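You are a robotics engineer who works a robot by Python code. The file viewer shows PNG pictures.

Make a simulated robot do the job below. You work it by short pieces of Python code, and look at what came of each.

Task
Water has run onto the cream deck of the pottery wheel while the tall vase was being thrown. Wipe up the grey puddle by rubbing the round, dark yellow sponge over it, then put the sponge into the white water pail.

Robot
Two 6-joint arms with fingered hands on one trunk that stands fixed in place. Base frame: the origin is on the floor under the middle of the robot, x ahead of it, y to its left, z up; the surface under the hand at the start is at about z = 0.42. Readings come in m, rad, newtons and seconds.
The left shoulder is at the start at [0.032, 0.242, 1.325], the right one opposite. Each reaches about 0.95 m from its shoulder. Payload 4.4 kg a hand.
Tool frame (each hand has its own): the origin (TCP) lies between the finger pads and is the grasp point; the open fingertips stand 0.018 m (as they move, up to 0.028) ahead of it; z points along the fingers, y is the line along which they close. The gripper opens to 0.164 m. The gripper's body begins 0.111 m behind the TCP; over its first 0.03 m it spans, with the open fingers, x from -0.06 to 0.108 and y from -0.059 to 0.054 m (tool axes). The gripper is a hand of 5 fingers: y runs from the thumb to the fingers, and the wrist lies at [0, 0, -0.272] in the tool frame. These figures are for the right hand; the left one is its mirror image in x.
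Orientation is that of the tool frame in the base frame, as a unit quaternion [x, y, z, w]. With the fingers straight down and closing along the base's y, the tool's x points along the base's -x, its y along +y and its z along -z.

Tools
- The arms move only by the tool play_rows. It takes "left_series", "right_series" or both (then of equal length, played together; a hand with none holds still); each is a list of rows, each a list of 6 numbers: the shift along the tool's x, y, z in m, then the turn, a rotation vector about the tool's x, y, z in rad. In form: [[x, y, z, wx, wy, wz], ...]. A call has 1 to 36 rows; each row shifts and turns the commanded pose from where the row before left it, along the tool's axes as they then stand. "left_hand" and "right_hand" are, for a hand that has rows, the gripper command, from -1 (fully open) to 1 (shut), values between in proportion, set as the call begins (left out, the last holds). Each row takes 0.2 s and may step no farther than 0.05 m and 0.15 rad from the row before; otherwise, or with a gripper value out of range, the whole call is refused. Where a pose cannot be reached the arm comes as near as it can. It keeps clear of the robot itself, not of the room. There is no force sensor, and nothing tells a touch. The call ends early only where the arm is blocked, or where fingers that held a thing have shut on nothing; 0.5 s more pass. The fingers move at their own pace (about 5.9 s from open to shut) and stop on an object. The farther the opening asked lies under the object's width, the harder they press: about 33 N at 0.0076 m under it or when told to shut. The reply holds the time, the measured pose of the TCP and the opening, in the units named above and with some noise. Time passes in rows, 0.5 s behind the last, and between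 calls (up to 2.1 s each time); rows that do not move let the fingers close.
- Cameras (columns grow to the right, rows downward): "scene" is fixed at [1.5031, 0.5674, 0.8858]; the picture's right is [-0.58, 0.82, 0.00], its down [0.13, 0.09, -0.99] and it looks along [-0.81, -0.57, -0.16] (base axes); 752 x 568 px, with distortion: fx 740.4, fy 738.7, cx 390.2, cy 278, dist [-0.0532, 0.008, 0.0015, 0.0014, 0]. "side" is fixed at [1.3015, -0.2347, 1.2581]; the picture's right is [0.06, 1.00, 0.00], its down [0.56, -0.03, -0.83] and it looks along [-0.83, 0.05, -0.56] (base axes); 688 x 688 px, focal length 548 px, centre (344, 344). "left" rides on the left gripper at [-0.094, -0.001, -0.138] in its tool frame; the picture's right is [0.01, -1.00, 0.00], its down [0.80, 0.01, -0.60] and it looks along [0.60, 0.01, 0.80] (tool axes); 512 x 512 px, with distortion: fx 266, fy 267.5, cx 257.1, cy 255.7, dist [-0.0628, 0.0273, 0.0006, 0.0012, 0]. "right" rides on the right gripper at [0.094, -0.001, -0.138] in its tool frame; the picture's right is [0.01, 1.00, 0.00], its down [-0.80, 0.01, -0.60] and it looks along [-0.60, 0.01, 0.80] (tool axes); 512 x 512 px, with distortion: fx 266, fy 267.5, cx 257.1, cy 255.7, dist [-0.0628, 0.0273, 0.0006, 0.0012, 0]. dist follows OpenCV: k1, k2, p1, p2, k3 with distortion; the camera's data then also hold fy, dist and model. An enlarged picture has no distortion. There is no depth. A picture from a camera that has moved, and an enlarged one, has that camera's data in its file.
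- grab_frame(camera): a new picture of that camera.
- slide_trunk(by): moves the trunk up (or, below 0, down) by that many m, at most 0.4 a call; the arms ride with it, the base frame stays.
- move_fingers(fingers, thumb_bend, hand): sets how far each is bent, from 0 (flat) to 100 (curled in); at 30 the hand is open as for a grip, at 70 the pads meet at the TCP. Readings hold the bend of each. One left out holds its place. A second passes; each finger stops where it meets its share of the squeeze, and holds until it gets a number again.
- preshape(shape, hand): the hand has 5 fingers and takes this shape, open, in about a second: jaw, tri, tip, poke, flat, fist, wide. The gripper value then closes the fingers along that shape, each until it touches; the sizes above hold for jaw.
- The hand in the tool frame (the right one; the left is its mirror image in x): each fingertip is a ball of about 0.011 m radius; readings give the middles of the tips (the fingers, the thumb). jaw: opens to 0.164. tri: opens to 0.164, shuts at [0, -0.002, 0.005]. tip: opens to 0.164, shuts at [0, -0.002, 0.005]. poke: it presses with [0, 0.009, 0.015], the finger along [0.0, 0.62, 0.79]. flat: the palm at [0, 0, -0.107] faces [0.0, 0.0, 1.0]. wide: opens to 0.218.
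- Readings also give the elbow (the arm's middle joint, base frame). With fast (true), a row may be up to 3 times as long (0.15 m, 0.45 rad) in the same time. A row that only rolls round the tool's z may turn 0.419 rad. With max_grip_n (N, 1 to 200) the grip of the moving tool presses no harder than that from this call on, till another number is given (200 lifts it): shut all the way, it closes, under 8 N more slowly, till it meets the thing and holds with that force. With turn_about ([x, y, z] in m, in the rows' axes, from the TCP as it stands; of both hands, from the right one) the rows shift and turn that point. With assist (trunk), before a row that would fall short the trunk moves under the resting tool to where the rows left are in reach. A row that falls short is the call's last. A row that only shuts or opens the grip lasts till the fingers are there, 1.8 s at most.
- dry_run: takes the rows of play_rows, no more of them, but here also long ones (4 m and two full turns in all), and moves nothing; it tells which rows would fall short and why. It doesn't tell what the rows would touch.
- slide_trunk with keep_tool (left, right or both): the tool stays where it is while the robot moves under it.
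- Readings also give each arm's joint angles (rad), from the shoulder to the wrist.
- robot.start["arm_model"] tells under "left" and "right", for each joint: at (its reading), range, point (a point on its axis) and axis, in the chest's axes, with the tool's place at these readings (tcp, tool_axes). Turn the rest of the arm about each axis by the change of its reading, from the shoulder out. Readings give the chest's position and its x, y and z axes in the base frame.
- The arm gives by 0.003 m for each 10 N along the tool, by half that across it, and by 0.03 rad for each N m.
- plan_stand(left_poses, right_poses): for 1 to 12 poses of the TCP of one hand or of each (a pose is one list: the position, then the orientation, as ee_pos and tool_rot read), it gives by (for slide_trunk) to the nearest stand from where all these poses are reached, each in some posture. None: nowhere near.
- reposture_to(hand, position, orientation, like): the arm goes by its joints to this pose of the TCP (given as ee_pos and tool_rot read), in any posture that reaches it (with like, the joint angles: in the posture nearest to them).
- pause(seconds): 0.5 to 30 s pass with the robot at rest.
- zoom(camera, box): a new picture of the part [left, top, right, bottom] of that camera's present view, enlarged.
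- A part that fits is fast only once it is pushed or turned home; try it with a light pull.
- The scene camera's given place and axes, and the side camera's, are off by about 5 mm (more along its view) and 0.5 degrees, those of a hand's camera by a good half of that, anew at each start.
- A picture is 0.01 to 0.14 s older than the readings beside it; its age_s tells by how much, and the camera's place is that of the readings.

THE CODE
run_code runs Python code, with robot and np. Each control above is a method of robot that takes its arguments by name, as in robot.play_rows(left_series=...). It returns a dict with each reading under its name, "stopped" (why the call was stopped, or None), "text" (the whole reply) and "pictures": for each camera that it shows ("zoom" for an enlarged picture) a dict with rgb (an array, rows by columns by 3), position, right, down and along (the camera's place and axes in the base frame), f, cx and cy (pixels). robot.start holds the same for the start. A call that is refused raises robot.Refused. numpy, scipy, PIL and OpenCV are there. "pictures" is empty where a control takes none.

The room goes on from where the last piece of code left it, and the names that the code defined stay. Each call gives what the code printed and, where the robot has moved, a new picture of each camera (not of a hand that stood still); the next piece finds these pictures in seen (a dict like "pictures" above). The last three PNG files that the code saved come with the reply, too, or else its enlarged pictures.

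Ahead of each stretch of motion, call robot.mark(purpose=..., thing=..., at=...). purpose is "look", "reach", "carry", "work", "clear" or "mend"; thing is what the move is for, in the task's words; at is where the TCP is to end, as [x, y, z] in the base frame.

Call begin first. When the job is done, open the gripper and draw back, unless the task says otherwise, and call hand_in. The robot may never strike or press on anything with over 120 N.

Request:
begin()

```text
The code runs in /workdir/runs/start0.
t: 0.0
left_ee_pos: [0.5299, 0.2418, 0.8624]
left_tool_rot: [0.0, 1.0, 0.0, -0.001]
left_opening: 0.1636
left_shape: jaw
left_bend: [30.0, 30.0]
left_fingertips: [[-0.0433, 0.0924, 0.0057], [-0.0134, 0.0927, 0.0064], [0.0134, 0.0934, 0.0055], [0.0433, 0.0929, 0.0059], [-0.0006, -0.0969, 0.0033]]
left_joint angles: [0.483, 0.164, 0.0, 1.555, 0.199, -2.004, 1.721]
left_elbow: [0.2228, 0.2814, 1.027]
right_ee_pos: [0.3777, -0.4968, 0.8926]
right_tool_rot: [0.0, 1.0, 0.001, 0.0]
right_opening: 0.1641
right_shape: jaw
right_bend: [30.0, 30.0]
right_fingertips: [[0.0432, 0.0934, 0.0076], [0.0139, 0.0927, 0.0073], [-0.0142, 0.0933, 0.0066], [-0.0434, 0.093, 0.0071], [0.0, -0.096, 0.0043]]
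right_joint angles: [-0.007, 1.033, 0.0, 1.85, -2.096, 1.696, 1.808]
right_elbow: [0.0486, -0.5478, 1.1376]
trunk travel left (down, up): [-0.574, 0.167]
chest position: [0.0088, -0.0027, 1.3214]
chest axes: [[0.9999, 0.0, -0.0119], [0.0, 1.0, 0.002], [0.0119, -0.002, 0.9999]]
at 0 s; pictures: scene, right, left, side
```

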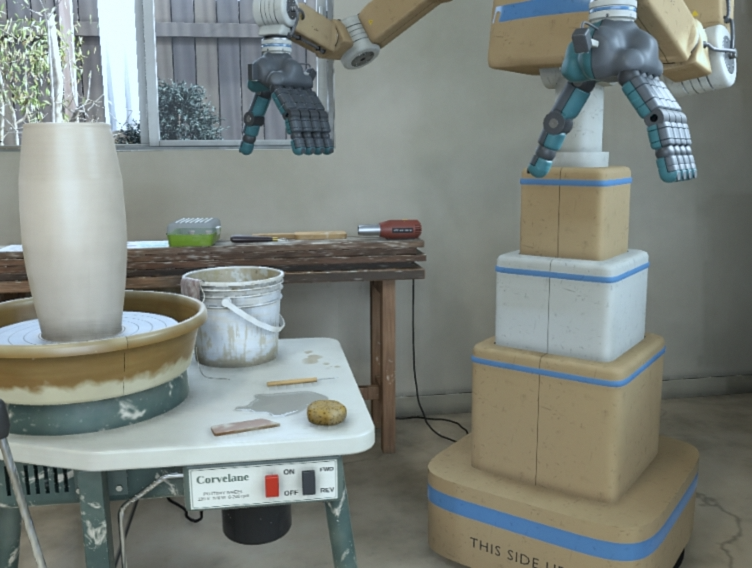

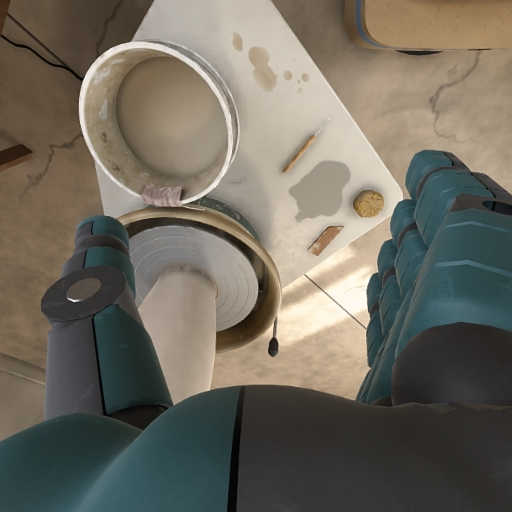

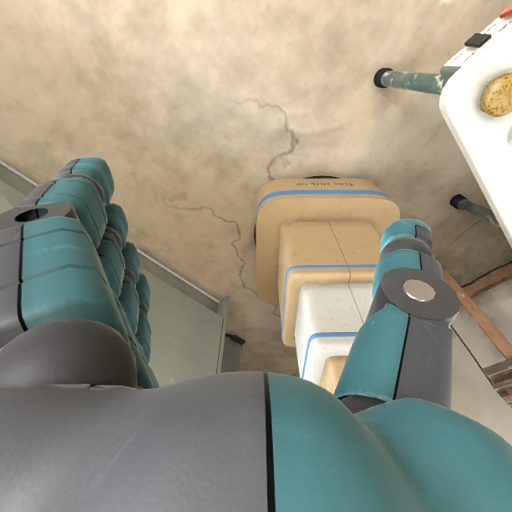

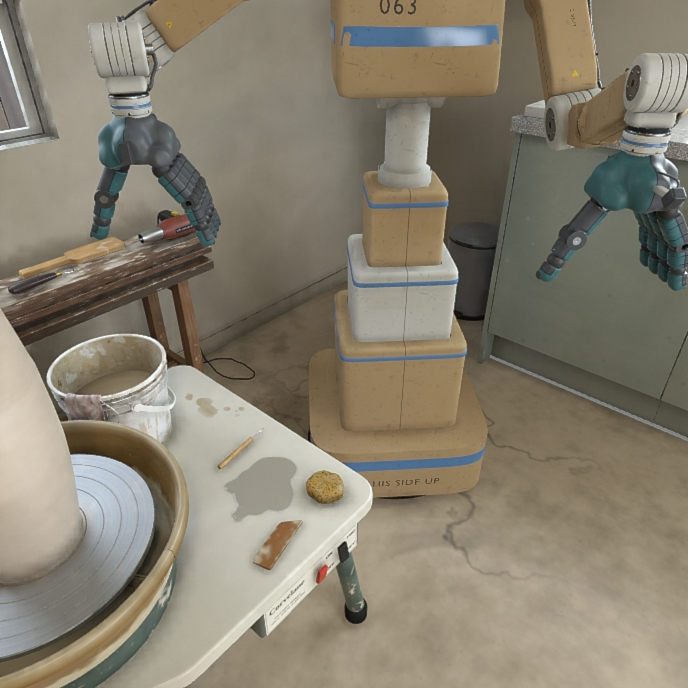

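```python
import json
from PIL import Image
print(robot.start.keys())
for k,v in robot.start['pictures'].items():
    print(k,{a:b for a,b in v.items() if a!='rgb'})
print(robot.start['arm_model'])
z1=robot.zoom(camera='side',box=[180,400,380,600])
z2=robot.zoom(camera='scene',box=[170,250,390,470])
z3=robot.zoom(camera='right',box=[250,110,410,270])
for i,z in enumerate([z1,z2,z3]):
    p=z['pictures']['zoom']; print({a:b for a,b in p.items() if a!='rgb'},p['rgb'].shape)
    Image.fromarray(p['rgb']).save(f'z{i}.png')
```

```text
dict_keys(['stopped', 'text', 't', 'left_ee_pos', 'left_tool_rot', 'left_opening', 'left_shape', 'left_bend', 'left_fingertips', 'left_joint angles', 'left_elbow', 'right_ee_pos', 'right_tool_rot', 'right_opening', 'right_shape', 'right_bend', 'right_fingertips', 'right_joint angles', 'right_elbow', 'trunk travel left (down, up)', 'chest position', 'chest axes', 'pictures', 'arm_model'])
scene {'position': array([1.5031, 0.5674, 0.8858]), 'right': array([-0.5774,  0.8164,  0.    ]), 'down': array([ 0.1307,  0.0924, -0.9871]), 'along': array([-0.8059, -0.57  , -0.1601]), 'f': 740.4, 'cx': 390.2, 'cy': 278.0, 'fy': 738.7, 'dist': array([-0.0532,  0.008 ,  0.0015,  0.0014,  0.    ]), 'model': 'radial', 'age_s': 0.015}
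right {'position': array([ 0.2856, -0.4989,  1.0296]), 'right': array([-0.013 ,  0.9999,  0.0021]), 'down': array([0.8013, 0.0091, 0.5982]), 'along': array([ 0.5982,  0.0095, -0.8013]), 'f': 266.0, 'cx': 257.1, 'cy': 255.7, 'fy': 267.5, 'dist': array([-0.0628,  0.0273,  0.0006,  0.0012,  0.    ]), 'model': 'radial', 'age_s': 0.036}
left {'position': array([0.6256, 0.2403, 1.0009]), 'right': array([-1.250e-02, -9.999e-01,  8.000e-04]), 'down': array([-0.8003,  0.0105,  0.5994]), 'along': array([-0.5993,  0.0068, -0.8005]), 'f': 266.0, 'cx': 257.1, 'cy': 255.7, 'fy': 267.5, 'dist': array([-0.0628,  0.0273,  0.0006,  0.0012,  0.    ]), 'model': 'radial', 'age_s': 0.035}
side {'position': array([ 1.3015, -0.2347,  1.2581]), 'right': array([0.0597, 0.9982, 0.    ]), 'down': array([ 0.5558, -0.0332, -0.8307]), 'along': array([-0.8292,  0.0496, -0.5567]), 'f': 547.8, 'cx': 344.0, 'cy': 344.0, 'age_s': 0.015}
{'left': {'at': [0.48311, 0.16458, 0.0, 1.55474, 0.19862, -2.00399, 1.72107], 'range': [[-1.15192, 2.96706], [-0.40143, 2.56563], [0.0, 0.0], [0.03491, 2.51327], [-2.86234, 2.86234], [-2.00713, 2.00713], [-3.00197, 3.00197]], 'point': [[0.0134, 0.1731, 0.0007], [0.0233, 0.2444, 0.003], [0.0726, 0.258, -0.09], [0.2148, 0.2856, -0.293], [0.3218, 0.2756, -0.2748], [0.5194, 0.2458, -0.1784], [0.5203, 0.2456, -0.2334]], 'axis': [[0.0014, -0.9559, -0.2936], [0.8833, -0.1364, 0.4485], [0.0, 0.0, 0.0], [-0.0618, -0.9823, -0.177], [-0.8907, 0.1343, -0.4344], [-0.1495, -0.9888, 0.0009], [-0.0159, 0.0033, 0.9999]], 'slides': [False, False, False, False, False, False, False], 'tcp': [0.5238, 0.2449, -0.4504], 'tool_axes': [[-0.9999, -0.0002, -0.0159], [-0.0002, 1.0, -0.0033], [0.0159, -0.0033, -0.9999]]}, 'right': {'at': [-0.00681, 1.03323, 0.0, 1.84918, -2.09597, 1.69594, 1.80851], 'range':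 [[-1.15192, 2.96706], [-0.40143, 2.56563], [0.0, 0.0], [0.03491, 2.51327], [-2.86234, 2.86234], [-2.00713, 2.00713], [-3.00197, 3.00197]], 'point': [[0.0134, -0.1677, 0.0014], [0.0132, -0.2397, 0.0016], [0.013, -0.3309, -0.0526], [0.0432, -0.5438, -0.1789], [0.1521, -0.5449, -0.1796], [0.3656, -0.4928, -0.1488], [0.3665, -0.493, -0.2038]], 'axis': [[-0.0015, -0.9547, 0.2975], [-1.0, 0.002, 0.0015], [0.0, 0.0, 0.0], [0.0003, -0.5104, 0.86], [0.9622, 0.2344, 0.1388], [-0.2359, 0.9718, -0.0062], [0.0152, -0.0026, -0.9999]], 'slides': [False, False, False, False, False, False, False], 'tcp': [0.3698, -0.4936, -0.4207], 'tool_axes': [[-0.9999, -0.0005, -0.0152], [-0.0005, 1.0, -0.0026], [0.0152, -0.0026, -0.9999]]}}
{'position': array([ 1.3015, -0.2347,  1.2581]), 'right': array([0.0597, 0.9982, 0.    ]), 'down': array([ 0.5558, -0.0332, -0.8307]), 'along': array([-0.8292,  0.0496, -0.5567]), 'f': 1884.4, 'cx': 564.2, 'cy': -192.6, 'age_s': 0.015} (688, 688, 3)
{'position': array([1.5031, 0.5674, 0.8858]), 'right': array([-0.5774,  0.8164,  0.    ]), 'down': array([ 0.1307,  0.0924, -0.9871]), 'along': array([-0.8059, -0.57  , -0.1601]), 'f': 1889.7, 'cx': 659.7, 'cy': 72.2, 'age_s': 0.015} (567, 752, 3)
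{'position': array([ 0.2856, -0.4989,  1.0296]), 'right': array([-0.013 ,  0.9999,  0.0021]), 'down': array([0.8013, 0.0091, 0.5982]), 'along': array([ 0.5982,  0.0095, -0.8013]), 'f': 827.8, 'cx': 22.7, 'cy': 465.8, 'age_s': 0.036} (512, 512, 3)
at 0 s; pictures: z0.png, z1.png, z2.png
```

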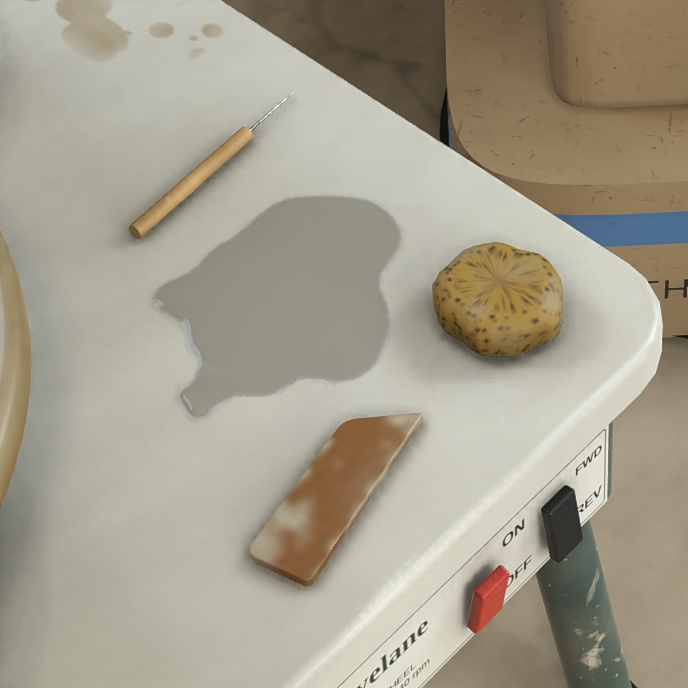

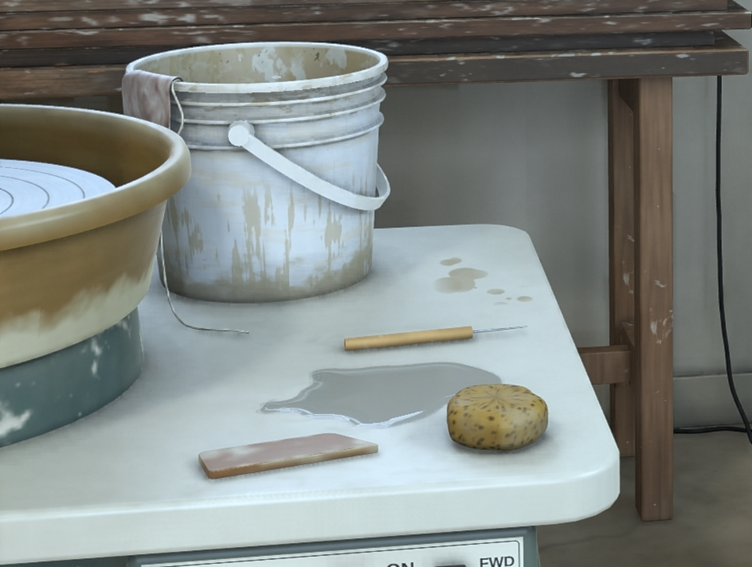

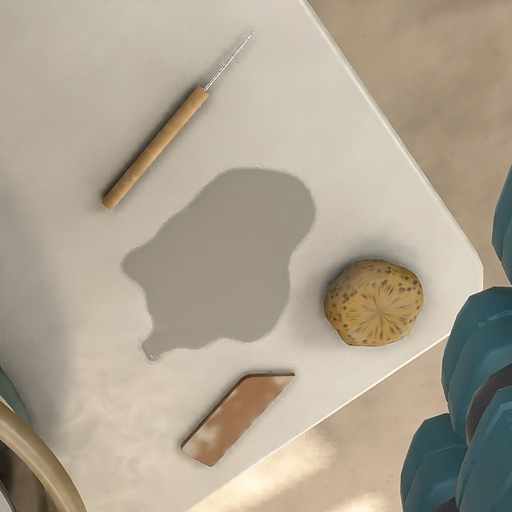

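```python
import cv2
from scipy.spatial.transform import Rotation as Rot
def ray(p,u,v):
    f=p['f']; fy=p.get('fy',f)
    if 'dist' in p and p['dist'] is not None:
        K=np.array([[f,0,p['cx']],[0,fy,p['cy']],[0,0,1]])
        x,y=cv2.undistortPoints(np.array([[[u,v]]],float),K,np.array(p['dist'],float))[0,0]
    else:
        x=(u-p['cx'])/f;y=(v-p['cy'])/fy
    d=x*np.array(p['right'])+y*np.array(p['down'])+np.array(p['along'])
    return np.array(p['position']),d/np.linalg.norm(d)
def proj(p,P):
    P=np.atleast_2d(P)-np.array(p['position'])
    c=np.stack([P@p['right'],P@p['down'],P@p['along']],1)
    f=p['f']; fy=p.get('fy',f)
    K=np.array([[f,0,p['cx']],[0,fy,p['cy']],[0,0,1]])
    d=np.array(p['dist'],float) if 'dist' in p else np.zeros(5)
    return cv2.projectPoints(c.astype(float),np.zeros(3),np.zeros(3),K,d)[0][:,0]
def tri(obs):
    A=np.zeros((3,3));b=np.zeros(3);rs=[ray(*o) for o in obs]
    for o,d in rs:
        M=np.eye(3)-np.outer(d,d);A+=M;b+=M@o
    P=np.linalg.solve(A,b)
    return P,[round(float(np.linalg.norm(np.cross(P-o,d))),4) for o,d in rs]
def onz(p,u,v,z):
    o,d=ray(p,u,v);return o+d*(z-o[2])/d[2]
np.set_printoptions(precision=4,suppress=True)
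S,C,H=[z['pictures']['zoom'] for z in (z1,z2,z3)]
pts={'needle tip':[(S,293,92),(C,527,326),(H,253,31)],
'needle neck':[(S,250,130),(C,473,332),(H,205,90)],
'needle butt':[(S,135,232),(C,345,345),(H,108,204)],
'rib point':[(S,422,413),(C,377,445),(H,295,375)],
'rib c1':[(S,308,581),(C,208,472),(H,211,467)],
'rib c2':[(S,250,549),(C,199,454),(H,182,450)],
'sponge top':[(S,499,279),(C,497,396),(H,377,314)],
'puddle tail':[(S,195,415),(C,262,409),(H,151,360)],
'puddle bump':[(S,152,299),(C,314,371),(H,122,266)]}
for k,v in pts.items():
    print(k,*tri(v),'| S+H',tri([v[0],v[2]])[0],'| C+H',tri(v[1:])[0],'| S+C',tri(v[:2])[0])
z4=robot.zoom(camera='side',box=[20,310,220,510])
z5=robot.zoom(camera='right',box=[65,25,265,225])
z6=robot.zoom(camera='scene',box=[270,365,390,455])
for i,z in enumerate([z4,z5,z6]):
    p=z['pictures']['zoom']
    Image.fromarray(p['rgb']).save(f'z{i}.png')
```

```text
needle tip [ 0.3829 -0.3529  0.4399] [0.0098, 0.0073, 0.0065] | S+H [ 0.3808 -0.3509  0.4272] | C+H [ 0.3784 -0.3534  0.4467] | S+C [ 0.3955 -0.35    0.4464]
needle neck [ 0.4182 -0.3781  0.4399] [0.0085, 0.0069, 0.0061] | S+H [ 0.4165 -0.3764  0.4284] | C+H [ 0.4139 -0.3787  0.4459] | S+C [ 0.4302 -0.3749  0.4466]
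needle butt [ 0.4977 -0.4382  0.4377] [0.0092, 0.0081, 0.0082] | S+H [ 0.4966 -0.4371  0.4252] | C+H [ 0.4926 -0.438   0.444 ] | S+C [ 0.5101 -0.4351  0.4456]
rib point [ 0.6384 -0.2706  0.4366] [0.0077, 0.0071, 0.0065] | S+H [ 0.6385 -0.2679  0.4267] | C+H [ 0.6323 -0.2727  0.4414] | S+C [ 0.6484 -0.2686  0.4441]
rib c1 [ 0.7351 -0.3256  0.4361] [0.0072, 0.0072, 0.0066] | S+H [ 0.736  -0.3237  0.4265] | C+H [ 0.7291 -0.3272  0.4402] | S+C [ 0.7437 -0.3234  0.4437]
rib c2 [ 0.7164 -0.3548  0.4364] [0.0068, 0.0069, 0.0069] | S+H [ 0.7169 -0.3531  0.4272] | C+H [ 0.711  -0.3557  0.4403] | S+C [ 0.7248 -0.3529  0.4436]
sponge top [ 0.5691 -0.2273  0.46  ] [0.0074, 0.0064, 0.0045] | S+H [ 0.5694 -0.2249  0.4512] | C+H [ 0.5634 -0.2299  0.4648] | S+C [ 0.578  -0.2252  0.466 ]
puddle tail [ 0.6284 -0.3912  0.4329] [0.0086, 0.0081, 0.0072] | S+H [ 0.6289 -0.3897  0.4214] | C+H [ 0.6221 -0.3922  0.4385] | S+C [ 0.6393 -0.3878  0.4414]
puddle bump [ 0.5465 -0.423   0.4332] [0.0087, 0.0076, 0.0076] | S+H [ 0.5461 -0.4218  0.4217] | C+H [ 0.5413 -0.4229  0.4389] | S+C [ 0.5574 -0.4203  0.4406]
at 0 s; pictures: z0.png, z1.png, z2.png
```

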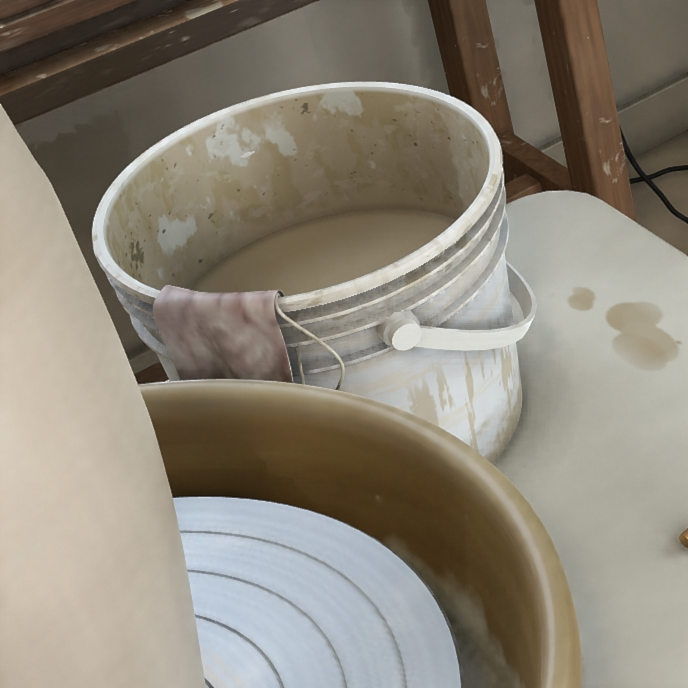

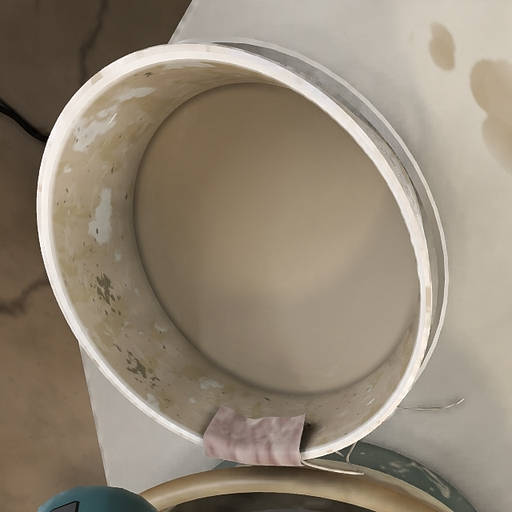

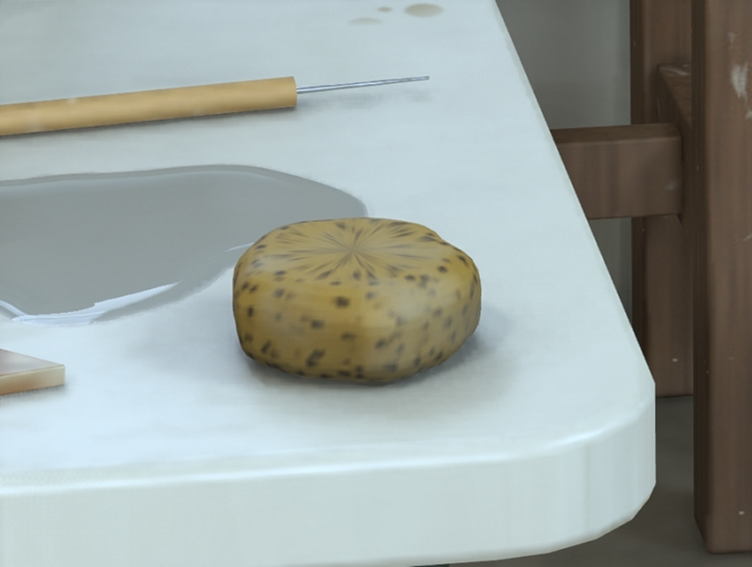

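```python
za=robot.zoom(camera='side',box=[70,130,230,290])
zb=robot.zoom(camera='side',box=[528,170,688,330])
zc=robot.zoom(camera='scene',box=[220,70,350,168])
for i,z in enumerate([za,zb,zc]):
    p=z['pictures']['zoom']
    im=p['rgb'].copy()
    for h in ('left','right'):
        R=Rot.from_quat(robot.start[h+'_tool_rot']);T=np.array(robot.start[h+'_ee_pos'])
        tips=R.apply(robot.start[h+'_fingertips'])+T
        for P,uv in zip(tips,proj(p,tips)):
            r=0.011*p['f']/((P-p['position'])@p['along'])
            if 0<uv[0]<800 and 0<uv[1]<700: print(i,h,P,uv,r)
            cv2.circle(im,tuple(int(round(a)) for a in uv),int(r),(255,0,0),1)
    Image.fromarray(im).save(f'z{i}.png')
```

```text
0 right [ 0.3345 -0.4034  0.8852] [646.1644 397.6516] 25.882795192269725
0 right [ 0.3638 -0.4041  0.8855] [635.3511 423.2811] 26.53204350468539
0 right [ 0.3919 -0.4035  0.8862] [627.4957 448.0594] 27.190844313568476
0 right [ 0.4211 -0.4038  0.8857] [616.9619 478.1187] 27.891827149984355
0 right [ 0.3777 -0.5928  0.8881] [159.7084 440.8024] 27.153358712888533
1 left [0.5732 0.3342 0.8566] [652.4129 499.9756] 30.28197897326265
1 left [0.5433 0.3345 0.856 ] [607.1945 464.0193] 29.41679424179945
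1 left [0.5165 0.3352 0.8569] [571.1819 429.8591] 28.708701117300617
1 left [0.4866 0.3347 0.8566] [528.7199 396.9793] 27.936164230730228
1 left [0.5305 0.1449 0.8591] [ 99.5677 454.715 ] 29.434692206842644
2 right [ 0.3345 -0.4034  0.8852] [646.9478 514.6742] 30.92273315758004
2 right [ 0.3638 -0.4041  0.8855] [591.7711 513.8399] 31.41140439934679
2 right [ 0.3919 -0.4035  0.8862] [539.9593 511.7953] 31.91219819678254
2 right [ 0.4211 -0.4038  0.8857] [482.3723 513.274 ] 32.43336949334614
2 right [ 0.3777 -0.5928  0.8881] [180.8851 506.6756] 29.48932940262442
at 0 s; pictures: z0.png, z1.png, z2.png
```

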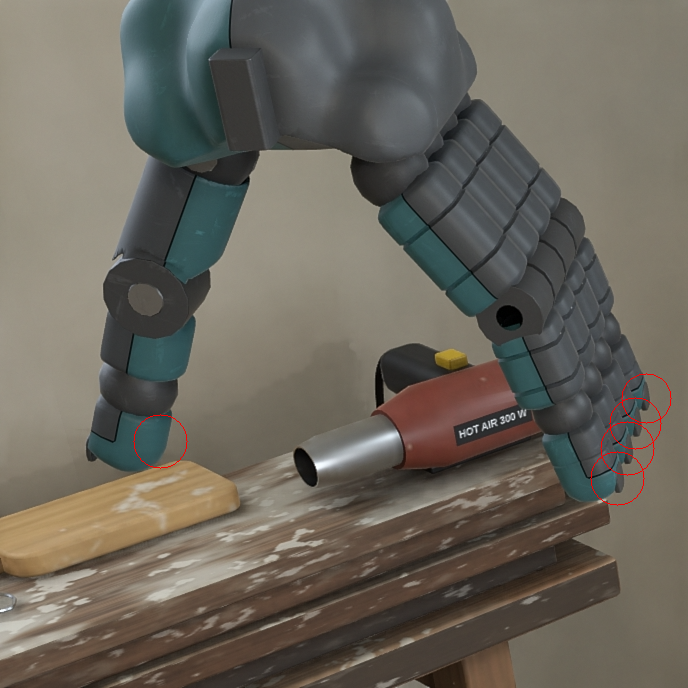

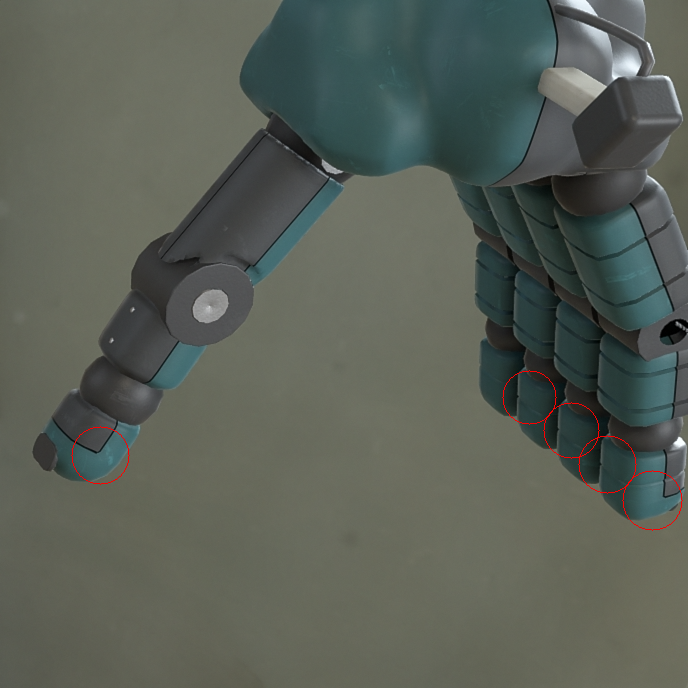

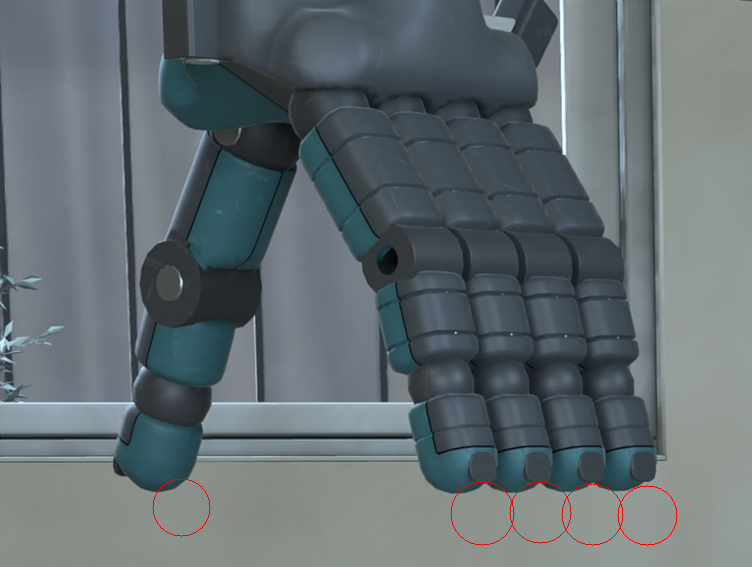

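```python
zd=robot.zoom(camera='scene',box=[515,60,705,204])
ze=robot.zoom(camera='left',box=[352,0,512,160])
zf=robot.zoom(camera='scene',box=[180,400,390,560])
for i,z in enumerate([zd,ze,zf]):
    p=z['pictures']['zoom']
    im=p['rgb'].copy()
    for h in ('left','right'):
        if i: break
        R=Rot.from_quat(robot.start[h+'_tool_rot']);T=np.array(robot.start[h+'_ee_pos'])
        tips=R.apply(robot.start[h+'_fingertips'])+T
        for P,uv in zip(tips,proj(p,tips)):
            r=0.011*p['f']/((P-p['position'])@p['along'])
            if 0<uv[0]<800 and 0<uv[1]<700: print(i,h,P,uv,r)
            cv2.circle(im,tuple(int(round(a)) for a in uv),int(r),(255,0,0),1)
    Image.fromarray(im).save(f'z{i}.png')
```

```text
0 left [0.5732 0.3342 0.8566] [634.7022 486.1395] 35.29375529935806
0 left [0.5433 0.3345 0.856 ] [660.0748 485.6625] 34.36287211064007
0 left [0.5165 0.3352 0.8569] [683.3874 480.5807] 33.587015799159964
0 left [0.4866 0.3347 0.8566] [703.8918 479.3238] 32.728961877395875
0 left [0.5305 0.1449 0.8591] [122.0646 466.1082] 30.425973711478285
at 0 s; pictures: z0.png, z1.png, z2.png
```

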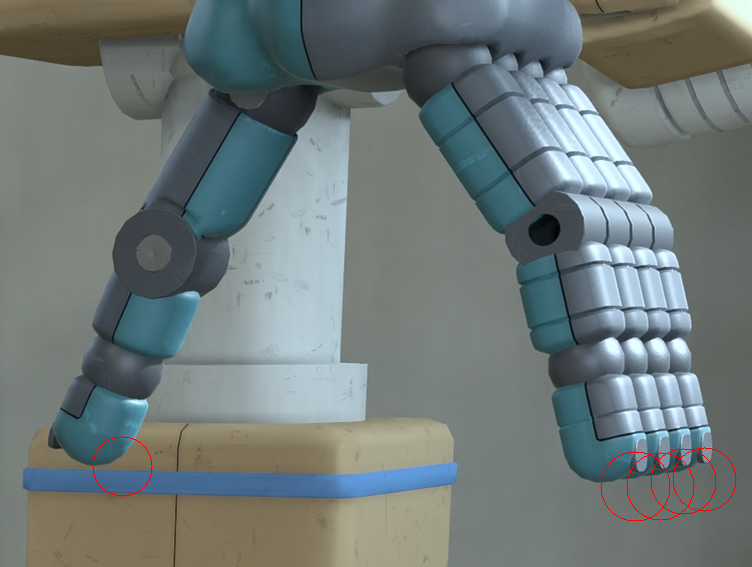

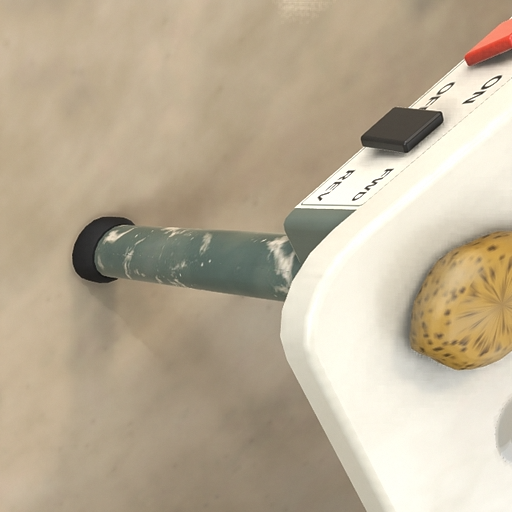

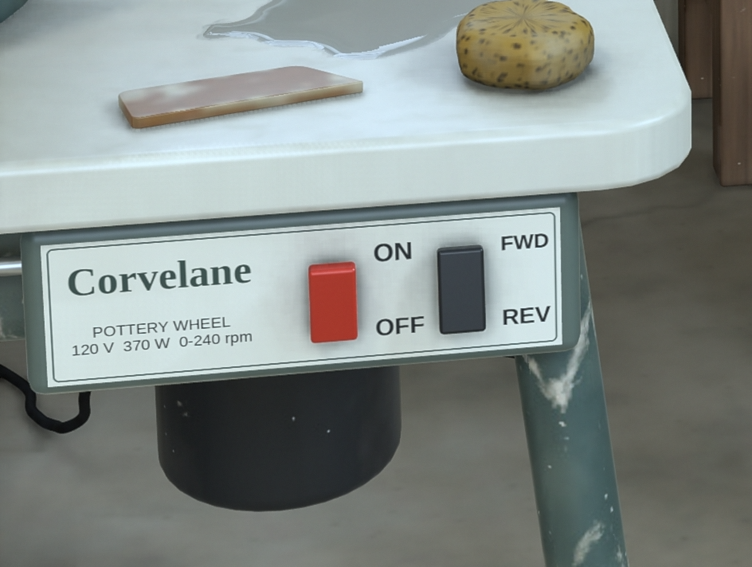

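```python
from scipy.optimize import least_squares
g=lambda z:z['pictures']['zoom']
ZA,ZB,ZC,ZD,ZE,ZF,Z4,Z5,Z6=map(g,(za,zb,zc,zd,ze,zf,z4,z5,z6))
for p in (S,ZA,ZB,Z4,robot.start['pictures']['side']):p['cam']='side'
for p in (C,ZC,ZD,ZF,Z6,robot.start['pictures']['scene']):p['cam']='scene'
for p in (H,Z5,robot.start['pictures']['right']):p['cam']='right'
ZE['cam']='left'
cams=['side','scene','right','left']
def corr(p,x,cam=None):
    i=cams.index(cam or p['cam']);e=x[6*i:6*i+6]
    M=np.stack([p['right'],p['down'],p['along']],1)
    M2=M@Rot.from_rotvec(e[3:]).as_matrix()
    q=dict(p);q['position']=np.array(p['position'])+M@e[:3];q['right'],q['down'],q['along']=M2.T
    return q
known=[([0.3777,-0.5928,0.8881],[(ZA,129,441),(ZC,154,459)]),
([0.4211,-0.4038,0.8857],[(ZA,590,471),(ZC,455,460)]),
([0.5305,0.1449,0.8591],[(ZB,85,447),(ZD,93,431)]),
([0.5732,0.3342,0.8566],[(ZB,641,489),(ZD,603,447)])]
pts['sponge top']=[(S,499,279),(C,497,396),(H,377,314),(ZE,501,303),(Z6,353,247)]
pts['label corner']=[(ZE,303,206),(ZF,557,341),(S,606,499)]
names=list(pts)
def res(x):
    r=[]
    for i,c in enumerate(cams):
        s=1 if i<2 else .55
        r+=list(x[6*i:6*i+3]/(np.array([.004,.004,.007])*s))+list(x[6*i+3:6*i+6]/(0.007*s))
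    def e(P,o,sig):
        O,d=ray(corr(o[0],x),o[1],o[2]); return list(np.cross(P-O,d)/sig)
    for P,obs in known:
        for o in obs:r+=e(np.array(P),o,0.002)
    for j,n in enumerate(names):
        P=x[24+3*j:27+3*j]
        for o in pts[n]:r+=e(P,o,0.0012)
    Z={n:x[26+3*j] for j,n in enumerate(names)}
    r+=[(Z['puddle tail']-Z['puddle bump'])/.001,(Z['rib c1']-Z['rib point'])/.001,(Z['rib c2']-Z['rib point'])/.001]
    return np.array(r)
x0=np.concatenate([np.zeros(24)]+[tri(pts[n])[0] for n in names])
sol=least_squares(res,x0);X=sol.x
cov=np.linalg.inv(sol.jac.T@sol.jac);sd=np.sqrt(np.diag(cov))
print(sol.cost);print(X[:24].reshape(4,6))
for j,n in enumerate(names):print(n,X[24+3*j:27+3*j],sd[24+3*j:27+3*j])
```

```text
10.450183717106562
[[ 0.0023  0.0016  0.0074  0.0009  0.0054  0.0049]
 [ 0.0026  0.0016 -0.006  -0.0116  0.0044  0.0033]
 [-0.0002  0.0004 -0.0007 -0.0003 -0.     -0.0006]
 [-0.0006  0.0009 -0.0002 -0.0013 -0.0015 -0.0003]]
needle tip [ 0.3799 -0.3463  0.4268] [0.0022 0.0015 0.002 ]
needle neck [ 0.4156 -0.3719  0.4274] [0.0022 0.0016 0.002 ]
needle butt [ 0.4957 -0.4329  0.4264] [0.0021 0.0017 0.002 ]
rib point [ 0.6383 -0.2645  0.4275] [0.002  0.0016 0.0019]
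rib c1 [ 0.7349 -0.3205  0.4276] [0.0019 0.0017 0.0019]
rib c2 [ 0.716  -0.3498  0.4276] [0.002  0.0017 0.0019]
sponge top [ 0.5691 -0.22    0.4497] [0.0019 0.0014 0.0017]
puddle tail [ 0.6274 -0.386   0.4231] [0.002  0.0017 0.0019]
puddle bump [ 0.545  -0.4177  0.4228] [0.002  0.0017 0.0019]
label corner [ 0.6147 -0.1639  0.3121] [0.0022 0.0016 0.0024]
at 0 s; pictures: none, as the robot has not moved
```

```python
ZD_=0.422
def topview(p,z,x0=0.35,x1=0.80,y0=-0.55,y1=-0.10,n=900,grid=True):
    xs=np.linspace(x0,x1,n);ys=np.linspace(y0,y1,n)
    XX,YY=np.meshgrid(xs,ys,indexing='ij')
    P=np.stack([XX.ravel(),YY.ravel(),np.full(n*n,z)],1)
    uv=proj(p,P).reshape(n,n,2).astype(np.float32)
    im=cv2.remap(p['rgb'],uv[...,0],uv[...,1],cv2.INTER_LINEAR)
    if grid:
      for x in np.arange(np.ceil(x0/.05)*.05,x1,.05):
        r=int((x-x0)/(x1-x0)*(n-1));cv2.line(im,(0,r),(n,r),(0,0,255),1);cv2.putText(im,f'x{x:.2f}',(2,r-2),0,.45,(0,0,255))
      for y in np.arange(np.ceil(y0/.05)*.05,y1,.05):
        c=int((y-y0)/(y1-y0)*(n-1));cv2.line(im,(c,0),(c,n),(0,0,255),1);cv2.putText(im,f'y{y:.2f}',(c+2,12),0,.45,(0,0,255))
    return im
Image.fromarray(topview(corr(S,X),ZD_)).save('z0.png')
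Image.fromarray(topview(corr(H,X),ZD_)).save('z1.png')
def fitcircle(obs,c0):
    def r(c):
        return [np.linalg.norm(onz(corr(p,X),u,v,c[2])[:2]-c[:2])-c[3] for p,u,v in obs]
    s=least_squares(r,c0);return s.x,np.abs(s.fun).max()
print('pail',fitcircle([(Z5,37,205),(Z5,195,43),(Z5,437,285),(Z5,110,380),(Z5,340,100),(Z5,75,90),(Z4,92,235),(Z4,365,82),(Z4,503,160),(Z4,200,118),(Z4,400,280),(C,388,60),(C,260,41)],[.45,-.7,.6,.11]))
print('water',fitcircle([(Z5,133,210),(Z5,245,83),(Z5,300,393),(Z5,180,330),(Z4,380,209),(Z4,260,239),(Z4,200,280)],[.45,-.7,.5,.1]))
P0=robot.start['pictures']
print('pan',fitcircle([(P0['side'],188,505),(P0['side'],90,421),(P0['side'],100,645),(P0['side'],160,578),(P0['right'],282,290),(P0['right'],180,207),(P0['right'],250,232),(P0['scene'],206,311)],[.8,-.7,.55,.22]))
print('vase top',tri([(P0['scene'],66,124),(P0['scene'],66,124),(P0['right'],175,400)]))
# sponge silhouette
for nm,p,pp in [('S',S,[(432,292),(564,300)]),('Z6',Z6,[(233,295),(481,295)]),('H',H,[(324,303),(424,300),(372,259),(372,346)])]:
    print(nm,[onz(corr(p,X),u,v,0.436) for u,v in pp])
```

```text
pail (array([ 0.3824, -0.6423,  0.6137,  0.1147]), np.float64(0.006101689542833896))
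water (array([ 0.3777, -0.6459,  0.5199,  0.0984]), np.float64(0.0017650057285350934))
pan (array([ 0.7493, -0.6738,  0.5752,  0.2411]), np.float64(0.0050059415821430975))
vase top (array([ 0.7524, -0.6394,  0.9096]), [0.0423, 0.0423, 0.0846])
S [array([ 0.5628, -0.2583,  0.436 ]), array([ 0.5737, -0.1846,  0.436 ])]
Z6 [array([ 0.5878, -0.2478,  0.436 ]), array([ 0.5487, -0.1911,  0.436 ])]
H [array([ 0.5677, -0.2586,  0.436 ]), array([ 0.5642, -0.1811,  0.436 ]), array([ 0.5312, -0.2306,  0.436 ]), array([ 0.605 , -0.2109,  0.436 ])]
at 0 s; pictures: z0.png, z1.png
```

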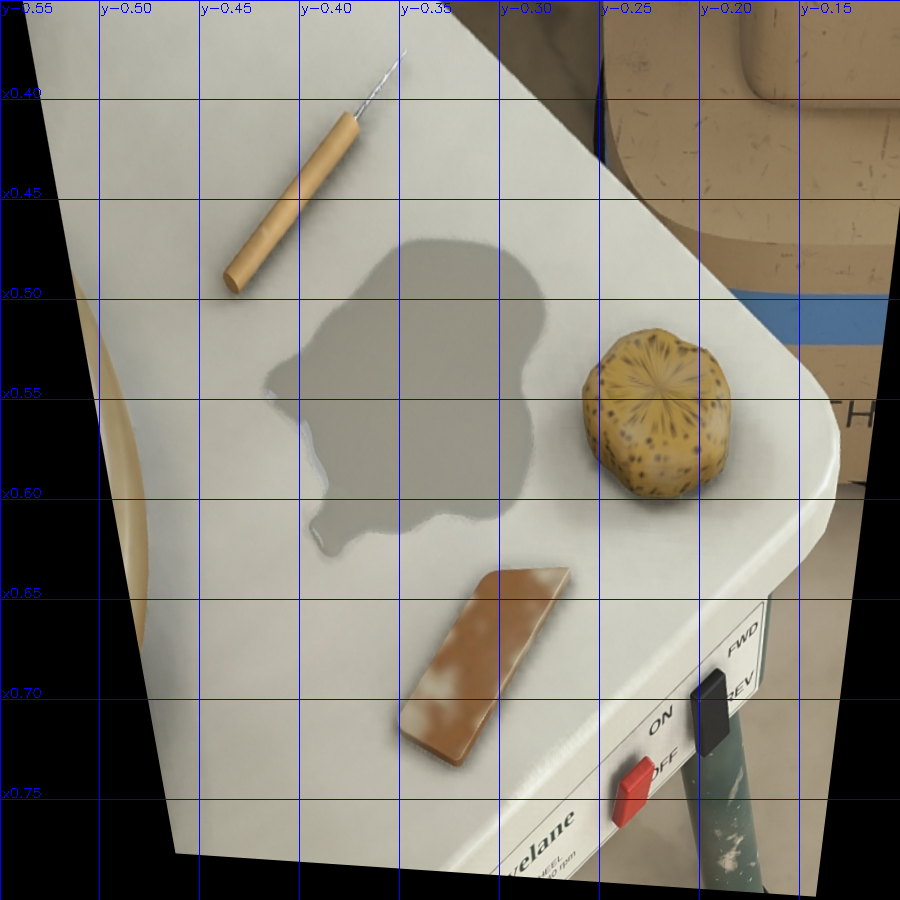

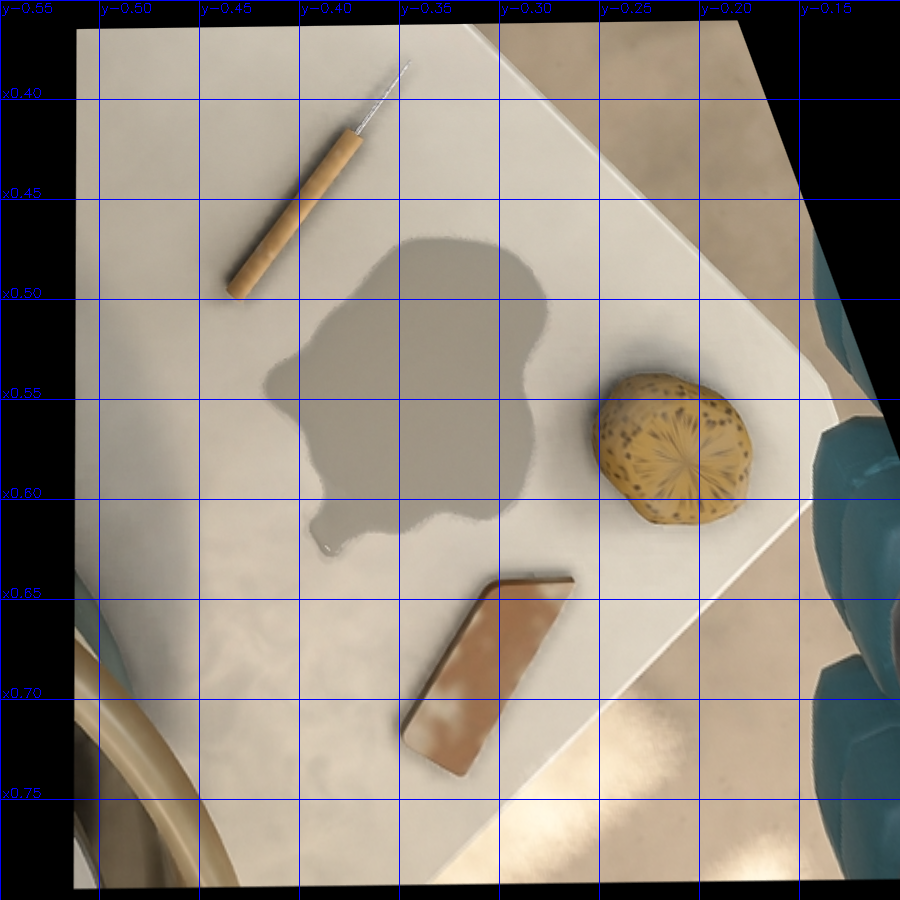

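```python
from scipy.spatial.transform import Slerp
def Ry(deg):return Rot.from_euler('z',deg,degrees=True)*Rot.from_quat([0,1,0,0])
RW=Ry(20);q=list(RW.as_quat())
poses=[[.568,-.22,.45]+q,[.62,-.38,.45]+q,[.485,-.3,.45]+q,[.38,-.644,.56]+q,[.38,-.644,.70]+q]
r=robot.plan_stand(right_poses=poses);print(r['text'])
print('bench corner',tri([(corr(P0['scene'],X),424,240),(corr(P0['side'],X),211,249)]))
def rows_from(p0,R0,PP,RR):
    rows=[];p=np.array(p0,float);R=R0
    for P,Rn in zip(PP,RR):
        rows.append([float(a) for a in np.concatenate([R.inv().apply(P-p),(R.inv()*Rn).as_rotvec()])]);p=np.array(P);R=Rn
    return rows
def line(p0,R0,p1,R1,n):
    t=np.arange(1,n+1)/n;s=t*t*(3-2*t)
    sl=Slerp([0,1],Rot.concatenate([R0,R1]))
    return rows_from(p0,R0,[np.array(p0)+(np.array(p1)-p0)*a for a in s],[sl(a) for a in s])
p0=np.array(robot.start['right_ee_pos']);R0=Rot.from_quat(robot.start['right_tool_rot'])
rows=line(p0,R0,[.568,-.22,.88],RW,12)
print(robot.dry_run(right_series=rows)['text'])
```

```text
by: None
bench corner (array([-0.1681, -0.5025,  0.6295]), [0.0179, 0.0179])
right hand would fall short: row 7, 8 (row 7: joint 5 at its end (1 is at the shoulder); short by 0.042 m and 0.052 rad; another posture of the arm reaches the last pose; with assist the robot looks for a place from which the rows are in reach)
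right fingertips at the last pose, as now bent (base frame): [[0.494, -0.147, 0.874], [0.521, -0.137, 0.874], [0.548, -0.127, 0.874], [0.575, -0.117, 0.873], [0.599, -0.31, 0.877]]
at 0 s; pictures: scene, side
```

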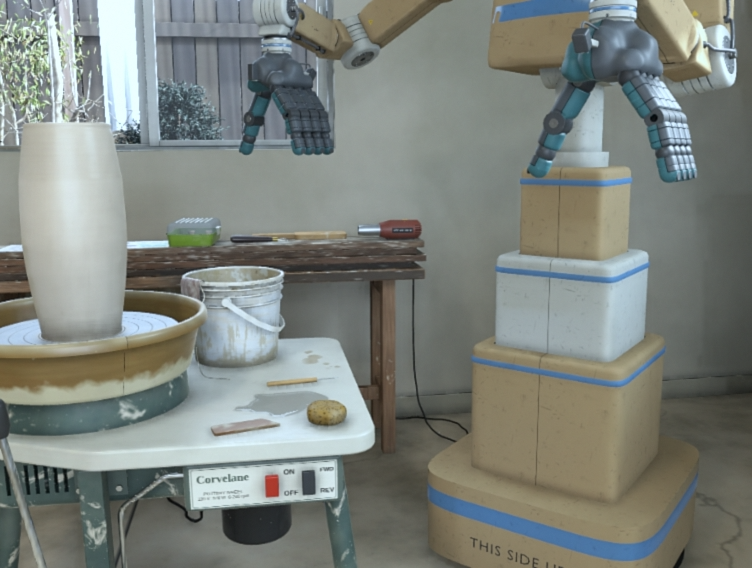

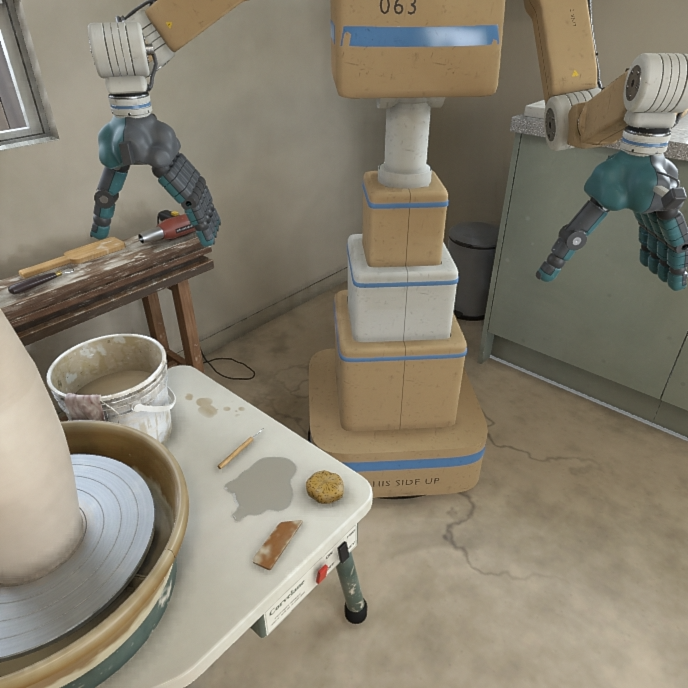

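```python
AM=robot.start['arm_model']
def fk(qv,h='right'):
    m=AM[h];R=np.eye(3);t=np.zeros(3);ptsj=[]
    for i in range(7):
        a=np.array(m['axis'][i]);p=np.array(m['point'][i]);ptsj.append(R@p+t)
        if i==2:continue
        Ri=cv2.Rodrigues(a/np.linalg.norm(a)*(qv[i]-m['at'][i]))[0]
        t=R@(p-Ri@p)+t;R=R@Ri
    return R@np.array(m['tcp'])+t,R@np.array(m['tool_axes']).T,np.array(ptsj)
CH0=np.array(robot.start['chest position']);CA=np.array(robot.start['chest axes']).T
q0=np.array(AM['right']['at'])
p,R,pj=fk(q0);print(CA@p+CH0,CA@R, CA@pj[3]+CH0)
idx=[0,1,3,4,5,6]
def ik(P,Rt,dz,qs,h='right',lim=False):
    rg=np.array(AM[h]['range'])[idx]
    Pc=CA.T@(np.array(P)-CH0-[0,0,dz]);Rc=CA.T@Rt.as_matrix()
    def r(v):
        qq=np.zeros(7);qq[idx]=v;p,R,_=fk(qq,h)
        return np.concatenate([p-Pc,.3*cv2.Rodrigues(R@Rc.T)[0].ravel()])
    s=least_squares(r,np.clip(qs[idx],rg[:,0]+1e-3,rg[:,1]-1e-3),bounds=(rg[:,0],rg[:,1])) if lim else least_squares(r,qs[idx],method='lm')
    qq=np.zeros(7);qq[idx]=s.x;return qq,np.linalg.norm(s.fun)
for P in poses:
    print(P[:3],robot.plan_stand(right_poses=[P])['text'])
    for dz in (-.2,-.25,-.3,-.35,-.4,-.45,-.5):
        qq,e=ik(P[:3],RW,dz,q0);print('  ',dz,qq.round(2),round(e,4),(CA@fk(qq)[2][3]+CH0+[0,0,dz]).round(2))
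```

```text
[ 0.3736 -0.4955  0.8954] [[-1.     -0.0005  0.0033]
 [-0.0005  1.     -0.0006]
 [-0.0033 -0.0006 -1.    ]] [ 0.0499 -0.5461  1.1409]
[0.568, -0.22, 0.45] by: -0.4
   -0.2 [ 0.67  0.08  0.    0.58 -3.01  1.22  1.31] 0.0 [ 0.27 -0.24  0.86]
   -0.25 [ 0.59  0.09  0.    0.89 -3.02  1.44  1.33] 0.0 [ 0.25 -0.25  0.79]
   -0.3 [ 0.56  0.09  0.    1.08 -3.02  1.61  1.34] 0.0 [ 0.24 -0.25  0.74]
   -0.35 [ 0.57  0.11  0.    1.23 -3.    1.76  1.35] 0.0 [ 0.24 -0.26  0.69]
   -0.4 [ 0.59  0.13  0.    1.34 -2.98  1.9   1.37] 0.0 [ 0.25 -0.26  0.65]
   -0.45 [ 0.63  0.15  0.    1.42 -2.94  2.02  1.4 ] 0.0 [ 0.26 -0.27  0.61]
   -0.5 [ 0.69  0.18  0.    1.49 -2.9   2.14  1.43] 0.0 [ 0.28 -0.27  0.57]
[0.62, -0.38, 0.45] by: -0.4
   -0.2 [ 0.84  0.31  0.    0.18 -2.78  0.98  1.03] 0.0331 [ 0.32 -0.31  0.93]
   -0.25 [ 0.91  0.34  0.    0.18 -2.78  1.09  1.02] 0.011 [ 0.33 -0.31  0.9 ]
   -0.3 [ 0.8   0.37  0.    0.52 -2.79  1.35  1.09] 0.0 [ 0.31 -0.33  0.82]
   -0.35 [ 0.74  0.4   0.    0.78 -2.77  1.55  1.14] 0.0 [ 0.3  -0.34  0.76]
   -0.4 [ 0.74  0.43  0.    0.94 -2.74  1.69  1.18] 0.0 [ 0.29 -0.35  0.71]
   -0.45 [ 0.75  0.46  0.    1.05 -2.71  1.82  1.21] 0.0 [ 0.3  -0.36  0.67]
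   -0.5 [ 0.79  0.5   0.    1.12 -2.67  1.92  1.24] 0.0 [ 0.3  -0.37  0.63]
[0.485, -0.3, 0.45] by: -0.3
   -0.2 [ 0.32  0.18  0.    1.11 -2.95  1.42  1.23] 0.0 [ 0.17 -0.3   0.8 ]
   -0.25 [ 0.3   0.2   0.    1.3  -2.94  1.58  1.26] 0.0 [ 0.16 -0.3   0.75]
   -0.3 [ 0.29  0.22  0.    1.45 -2.91  1.73  1.28] 0.0 [ 0.16 -0.31  0.7 ]
   -0.35 [ 0.31  0.25  0.    1.57 -2.87  1.87  1.32] 0.0 [ 0.16 -0.32  0.66]
   -0.4 [ 0.35  0.29  0.    1.67 -2.82  2.    1.36] 0.0 [ 0.18 -0.33  0.61]
   -0.45 [ 0.4   0.34  0.    1.75 -2.75  2.12  1.42] 0.0 [ 0.19 -0.35  0.58]
   -0.5 [ 0.47  0.39  0.    1.81 -2.66  2.23  1.49] 0.0 [ 0.22 -0.36  0.54]
[0.38, -0.644, 0.56] by: -0.3
   -0.2 [ 0.11  0.9   0.    1.11 -2.22  1.39  0.9 ] 0.0 [ 0.09 -0.52  0.91]
   -0.25 [ 0.08  1.    0.    1.25 -2.14  1.46  0.97] 0.0 [ 0.07 -0.54  0.88]
   -0.3 [ 0.05  1.1   0.    1.35 -2.04  1.51  1.04] 0.0 [ 0.07 -0.56  0.86]
   -0.35 [ 0.03  1.22  0.    1.42 -1.92  1.55  1.09] 0.0 [ 0.06 -0.57  0.85]
   -0.4 [ 0.02  1.34  0.    1.48 -1.81  1.57  1.14] 0.0 [ 0.06 -0.59  0.84]
   -0.45 [ 0.02  1.46  0.    1.5  -1.68  1.58  1.16] 0.0 [ 0.06 -0.59  0.83]
   -0.5 [ 0.02  1.58  0.    1.51 -1.56  1.59  1.17] 0.0 [ 0.06 -0.6   0.83]
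[0.38, -0.644, 0.7] by: -0.2
   -0.2 [ 0.04  1.19  0.    1.41 -1.95  1.54  1.08] 0.0 [ 0.06 -0.57  0.99]
   -0.25 [ 0.03  1.31  0.    1.47 -1.83  1.56  1.13] 0.0 [ 0.06 -0.58  0.98]
   -0.3 [ 0.02  1.44  0.    1.5  -1.71  1.57  1.16] 0.0 [ 0.06 -0.59  0.98]
   -0.35 [ 0.02  1.56  0.    1.51 -1.58  1.58  1.17] 0.0 [ 0.06 -0.6   0.97]
   -0.4 [-0.55  2.19  0.    1.46 -0.86  1.11  0.95] 0.0 [ 0.1  -0.54  1.1 ]
   -0.45 [ 0.08  1.75  0.    1.47 -1.4   1.66  1.15] 0.0 [ 0.06 -0.59  0.94]
   -0.5 [ 0.22  1.75  0.    1.42 -1.42  1.8   1.14] 0.0 [ 0.07 -0.59  0.89]
at 0 s; pictures: scene, side
```

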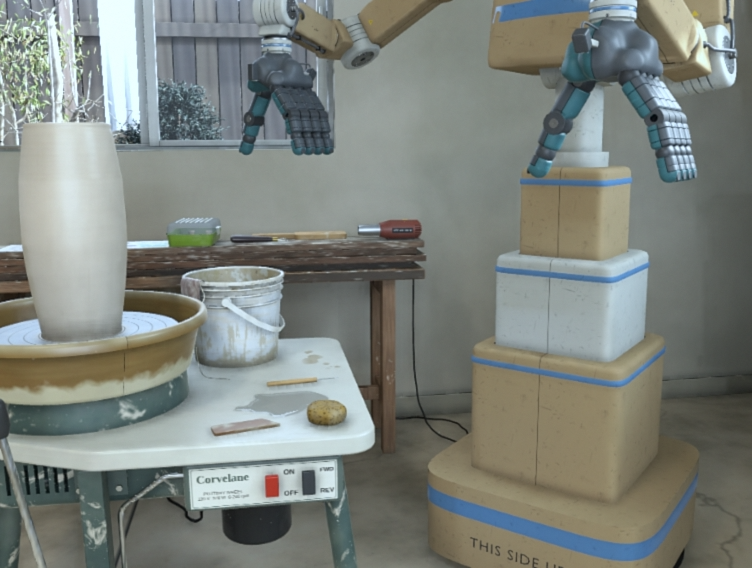

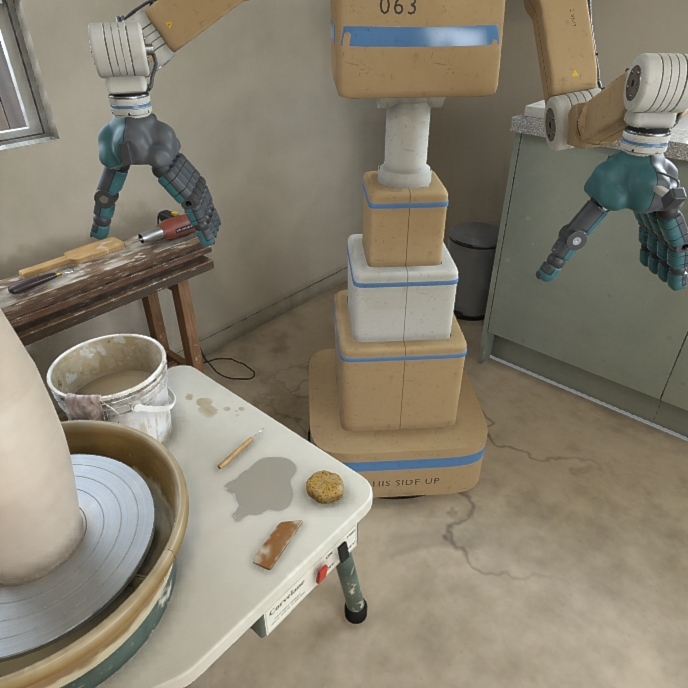

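```python
qf=np.array([.58,.12,0,1.3,.15,-1.85,-1.78])
qq,e=ik([.568,-.22,.85],RW,0,qf);print(qq,e)
robot.mark(purpose='reach',thing='round dark yellow sponge',at=[.568,-.22,.453])
try:
    r=robot.reposture_to(hand='right',position=[.568,-.22,.85],orientation=[float(a) for a in RW.as_quat()],like=[float(a) for a in qq])
    print(r['text'])
except robot.Refused as ex:
    print('refused',ex)
```

```text
[ 0.5917  0.1259  0.      1.3379  0.1623 -1.8964 -1.7684] 6.206335383118183e-17
t: 8.0
left_ee_pos: [0.5311, 0.2422, 0.8623]
left_tool_rot: [0.0, 1.0, 0.0, -0.001]
left_opening: 0.1636
left_shape: jaw
left_bend: [30.0, 30.0]
left_fingertips: [[-0.0433, 0.0924, 0.0057], [-0.0134, 0.0927, 0.0064], [0.0134, 0.0934, 0.0055], [0.0433, 0.0929, 0.0059], [-0.0006, -0.0969, 0.0033]]
left_joint angles: [0.482, 0.161, 0.0, 1.562, 0.194, -2.009, 1.721]
left_elbow: [0.2203, 0.2796, 1.0266]
right_ee_pos: [0.568, -0.2213, 0.8512]
right_tool_rot: [-0.174, 0.985, 0.001, -0.003]
right_opening: 0.1641
right_shape: jaw
right_bend: [30.0, 30.0]
right_fingertips: [[0.0432, 0.0934, 0.0076], [0.0139, 0.0927, 0.0073], [-0.0142, 0.0933, 0.0066], [-0.0434, 0.093, 0.0071], [0.0, -0.096, 0.0043]]
right_joint angles: [0.581, 0.124, 0.0, 1.37, 0.161, -1.918, -1.77]
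right_elbow: [0.249, -0.2629, 1.0411]
trunk travel left (down, up): [-0.574, 0.167]
chest position: [0.0106, 0.0005, 1.3217]
chest axes: [[0.9999, 0.0, -0.0135], [0.0, 1.0, -0.0002], [0.0135, 0.0002, 0.9999]]
at 8 s; pictures: scene, right, side
```

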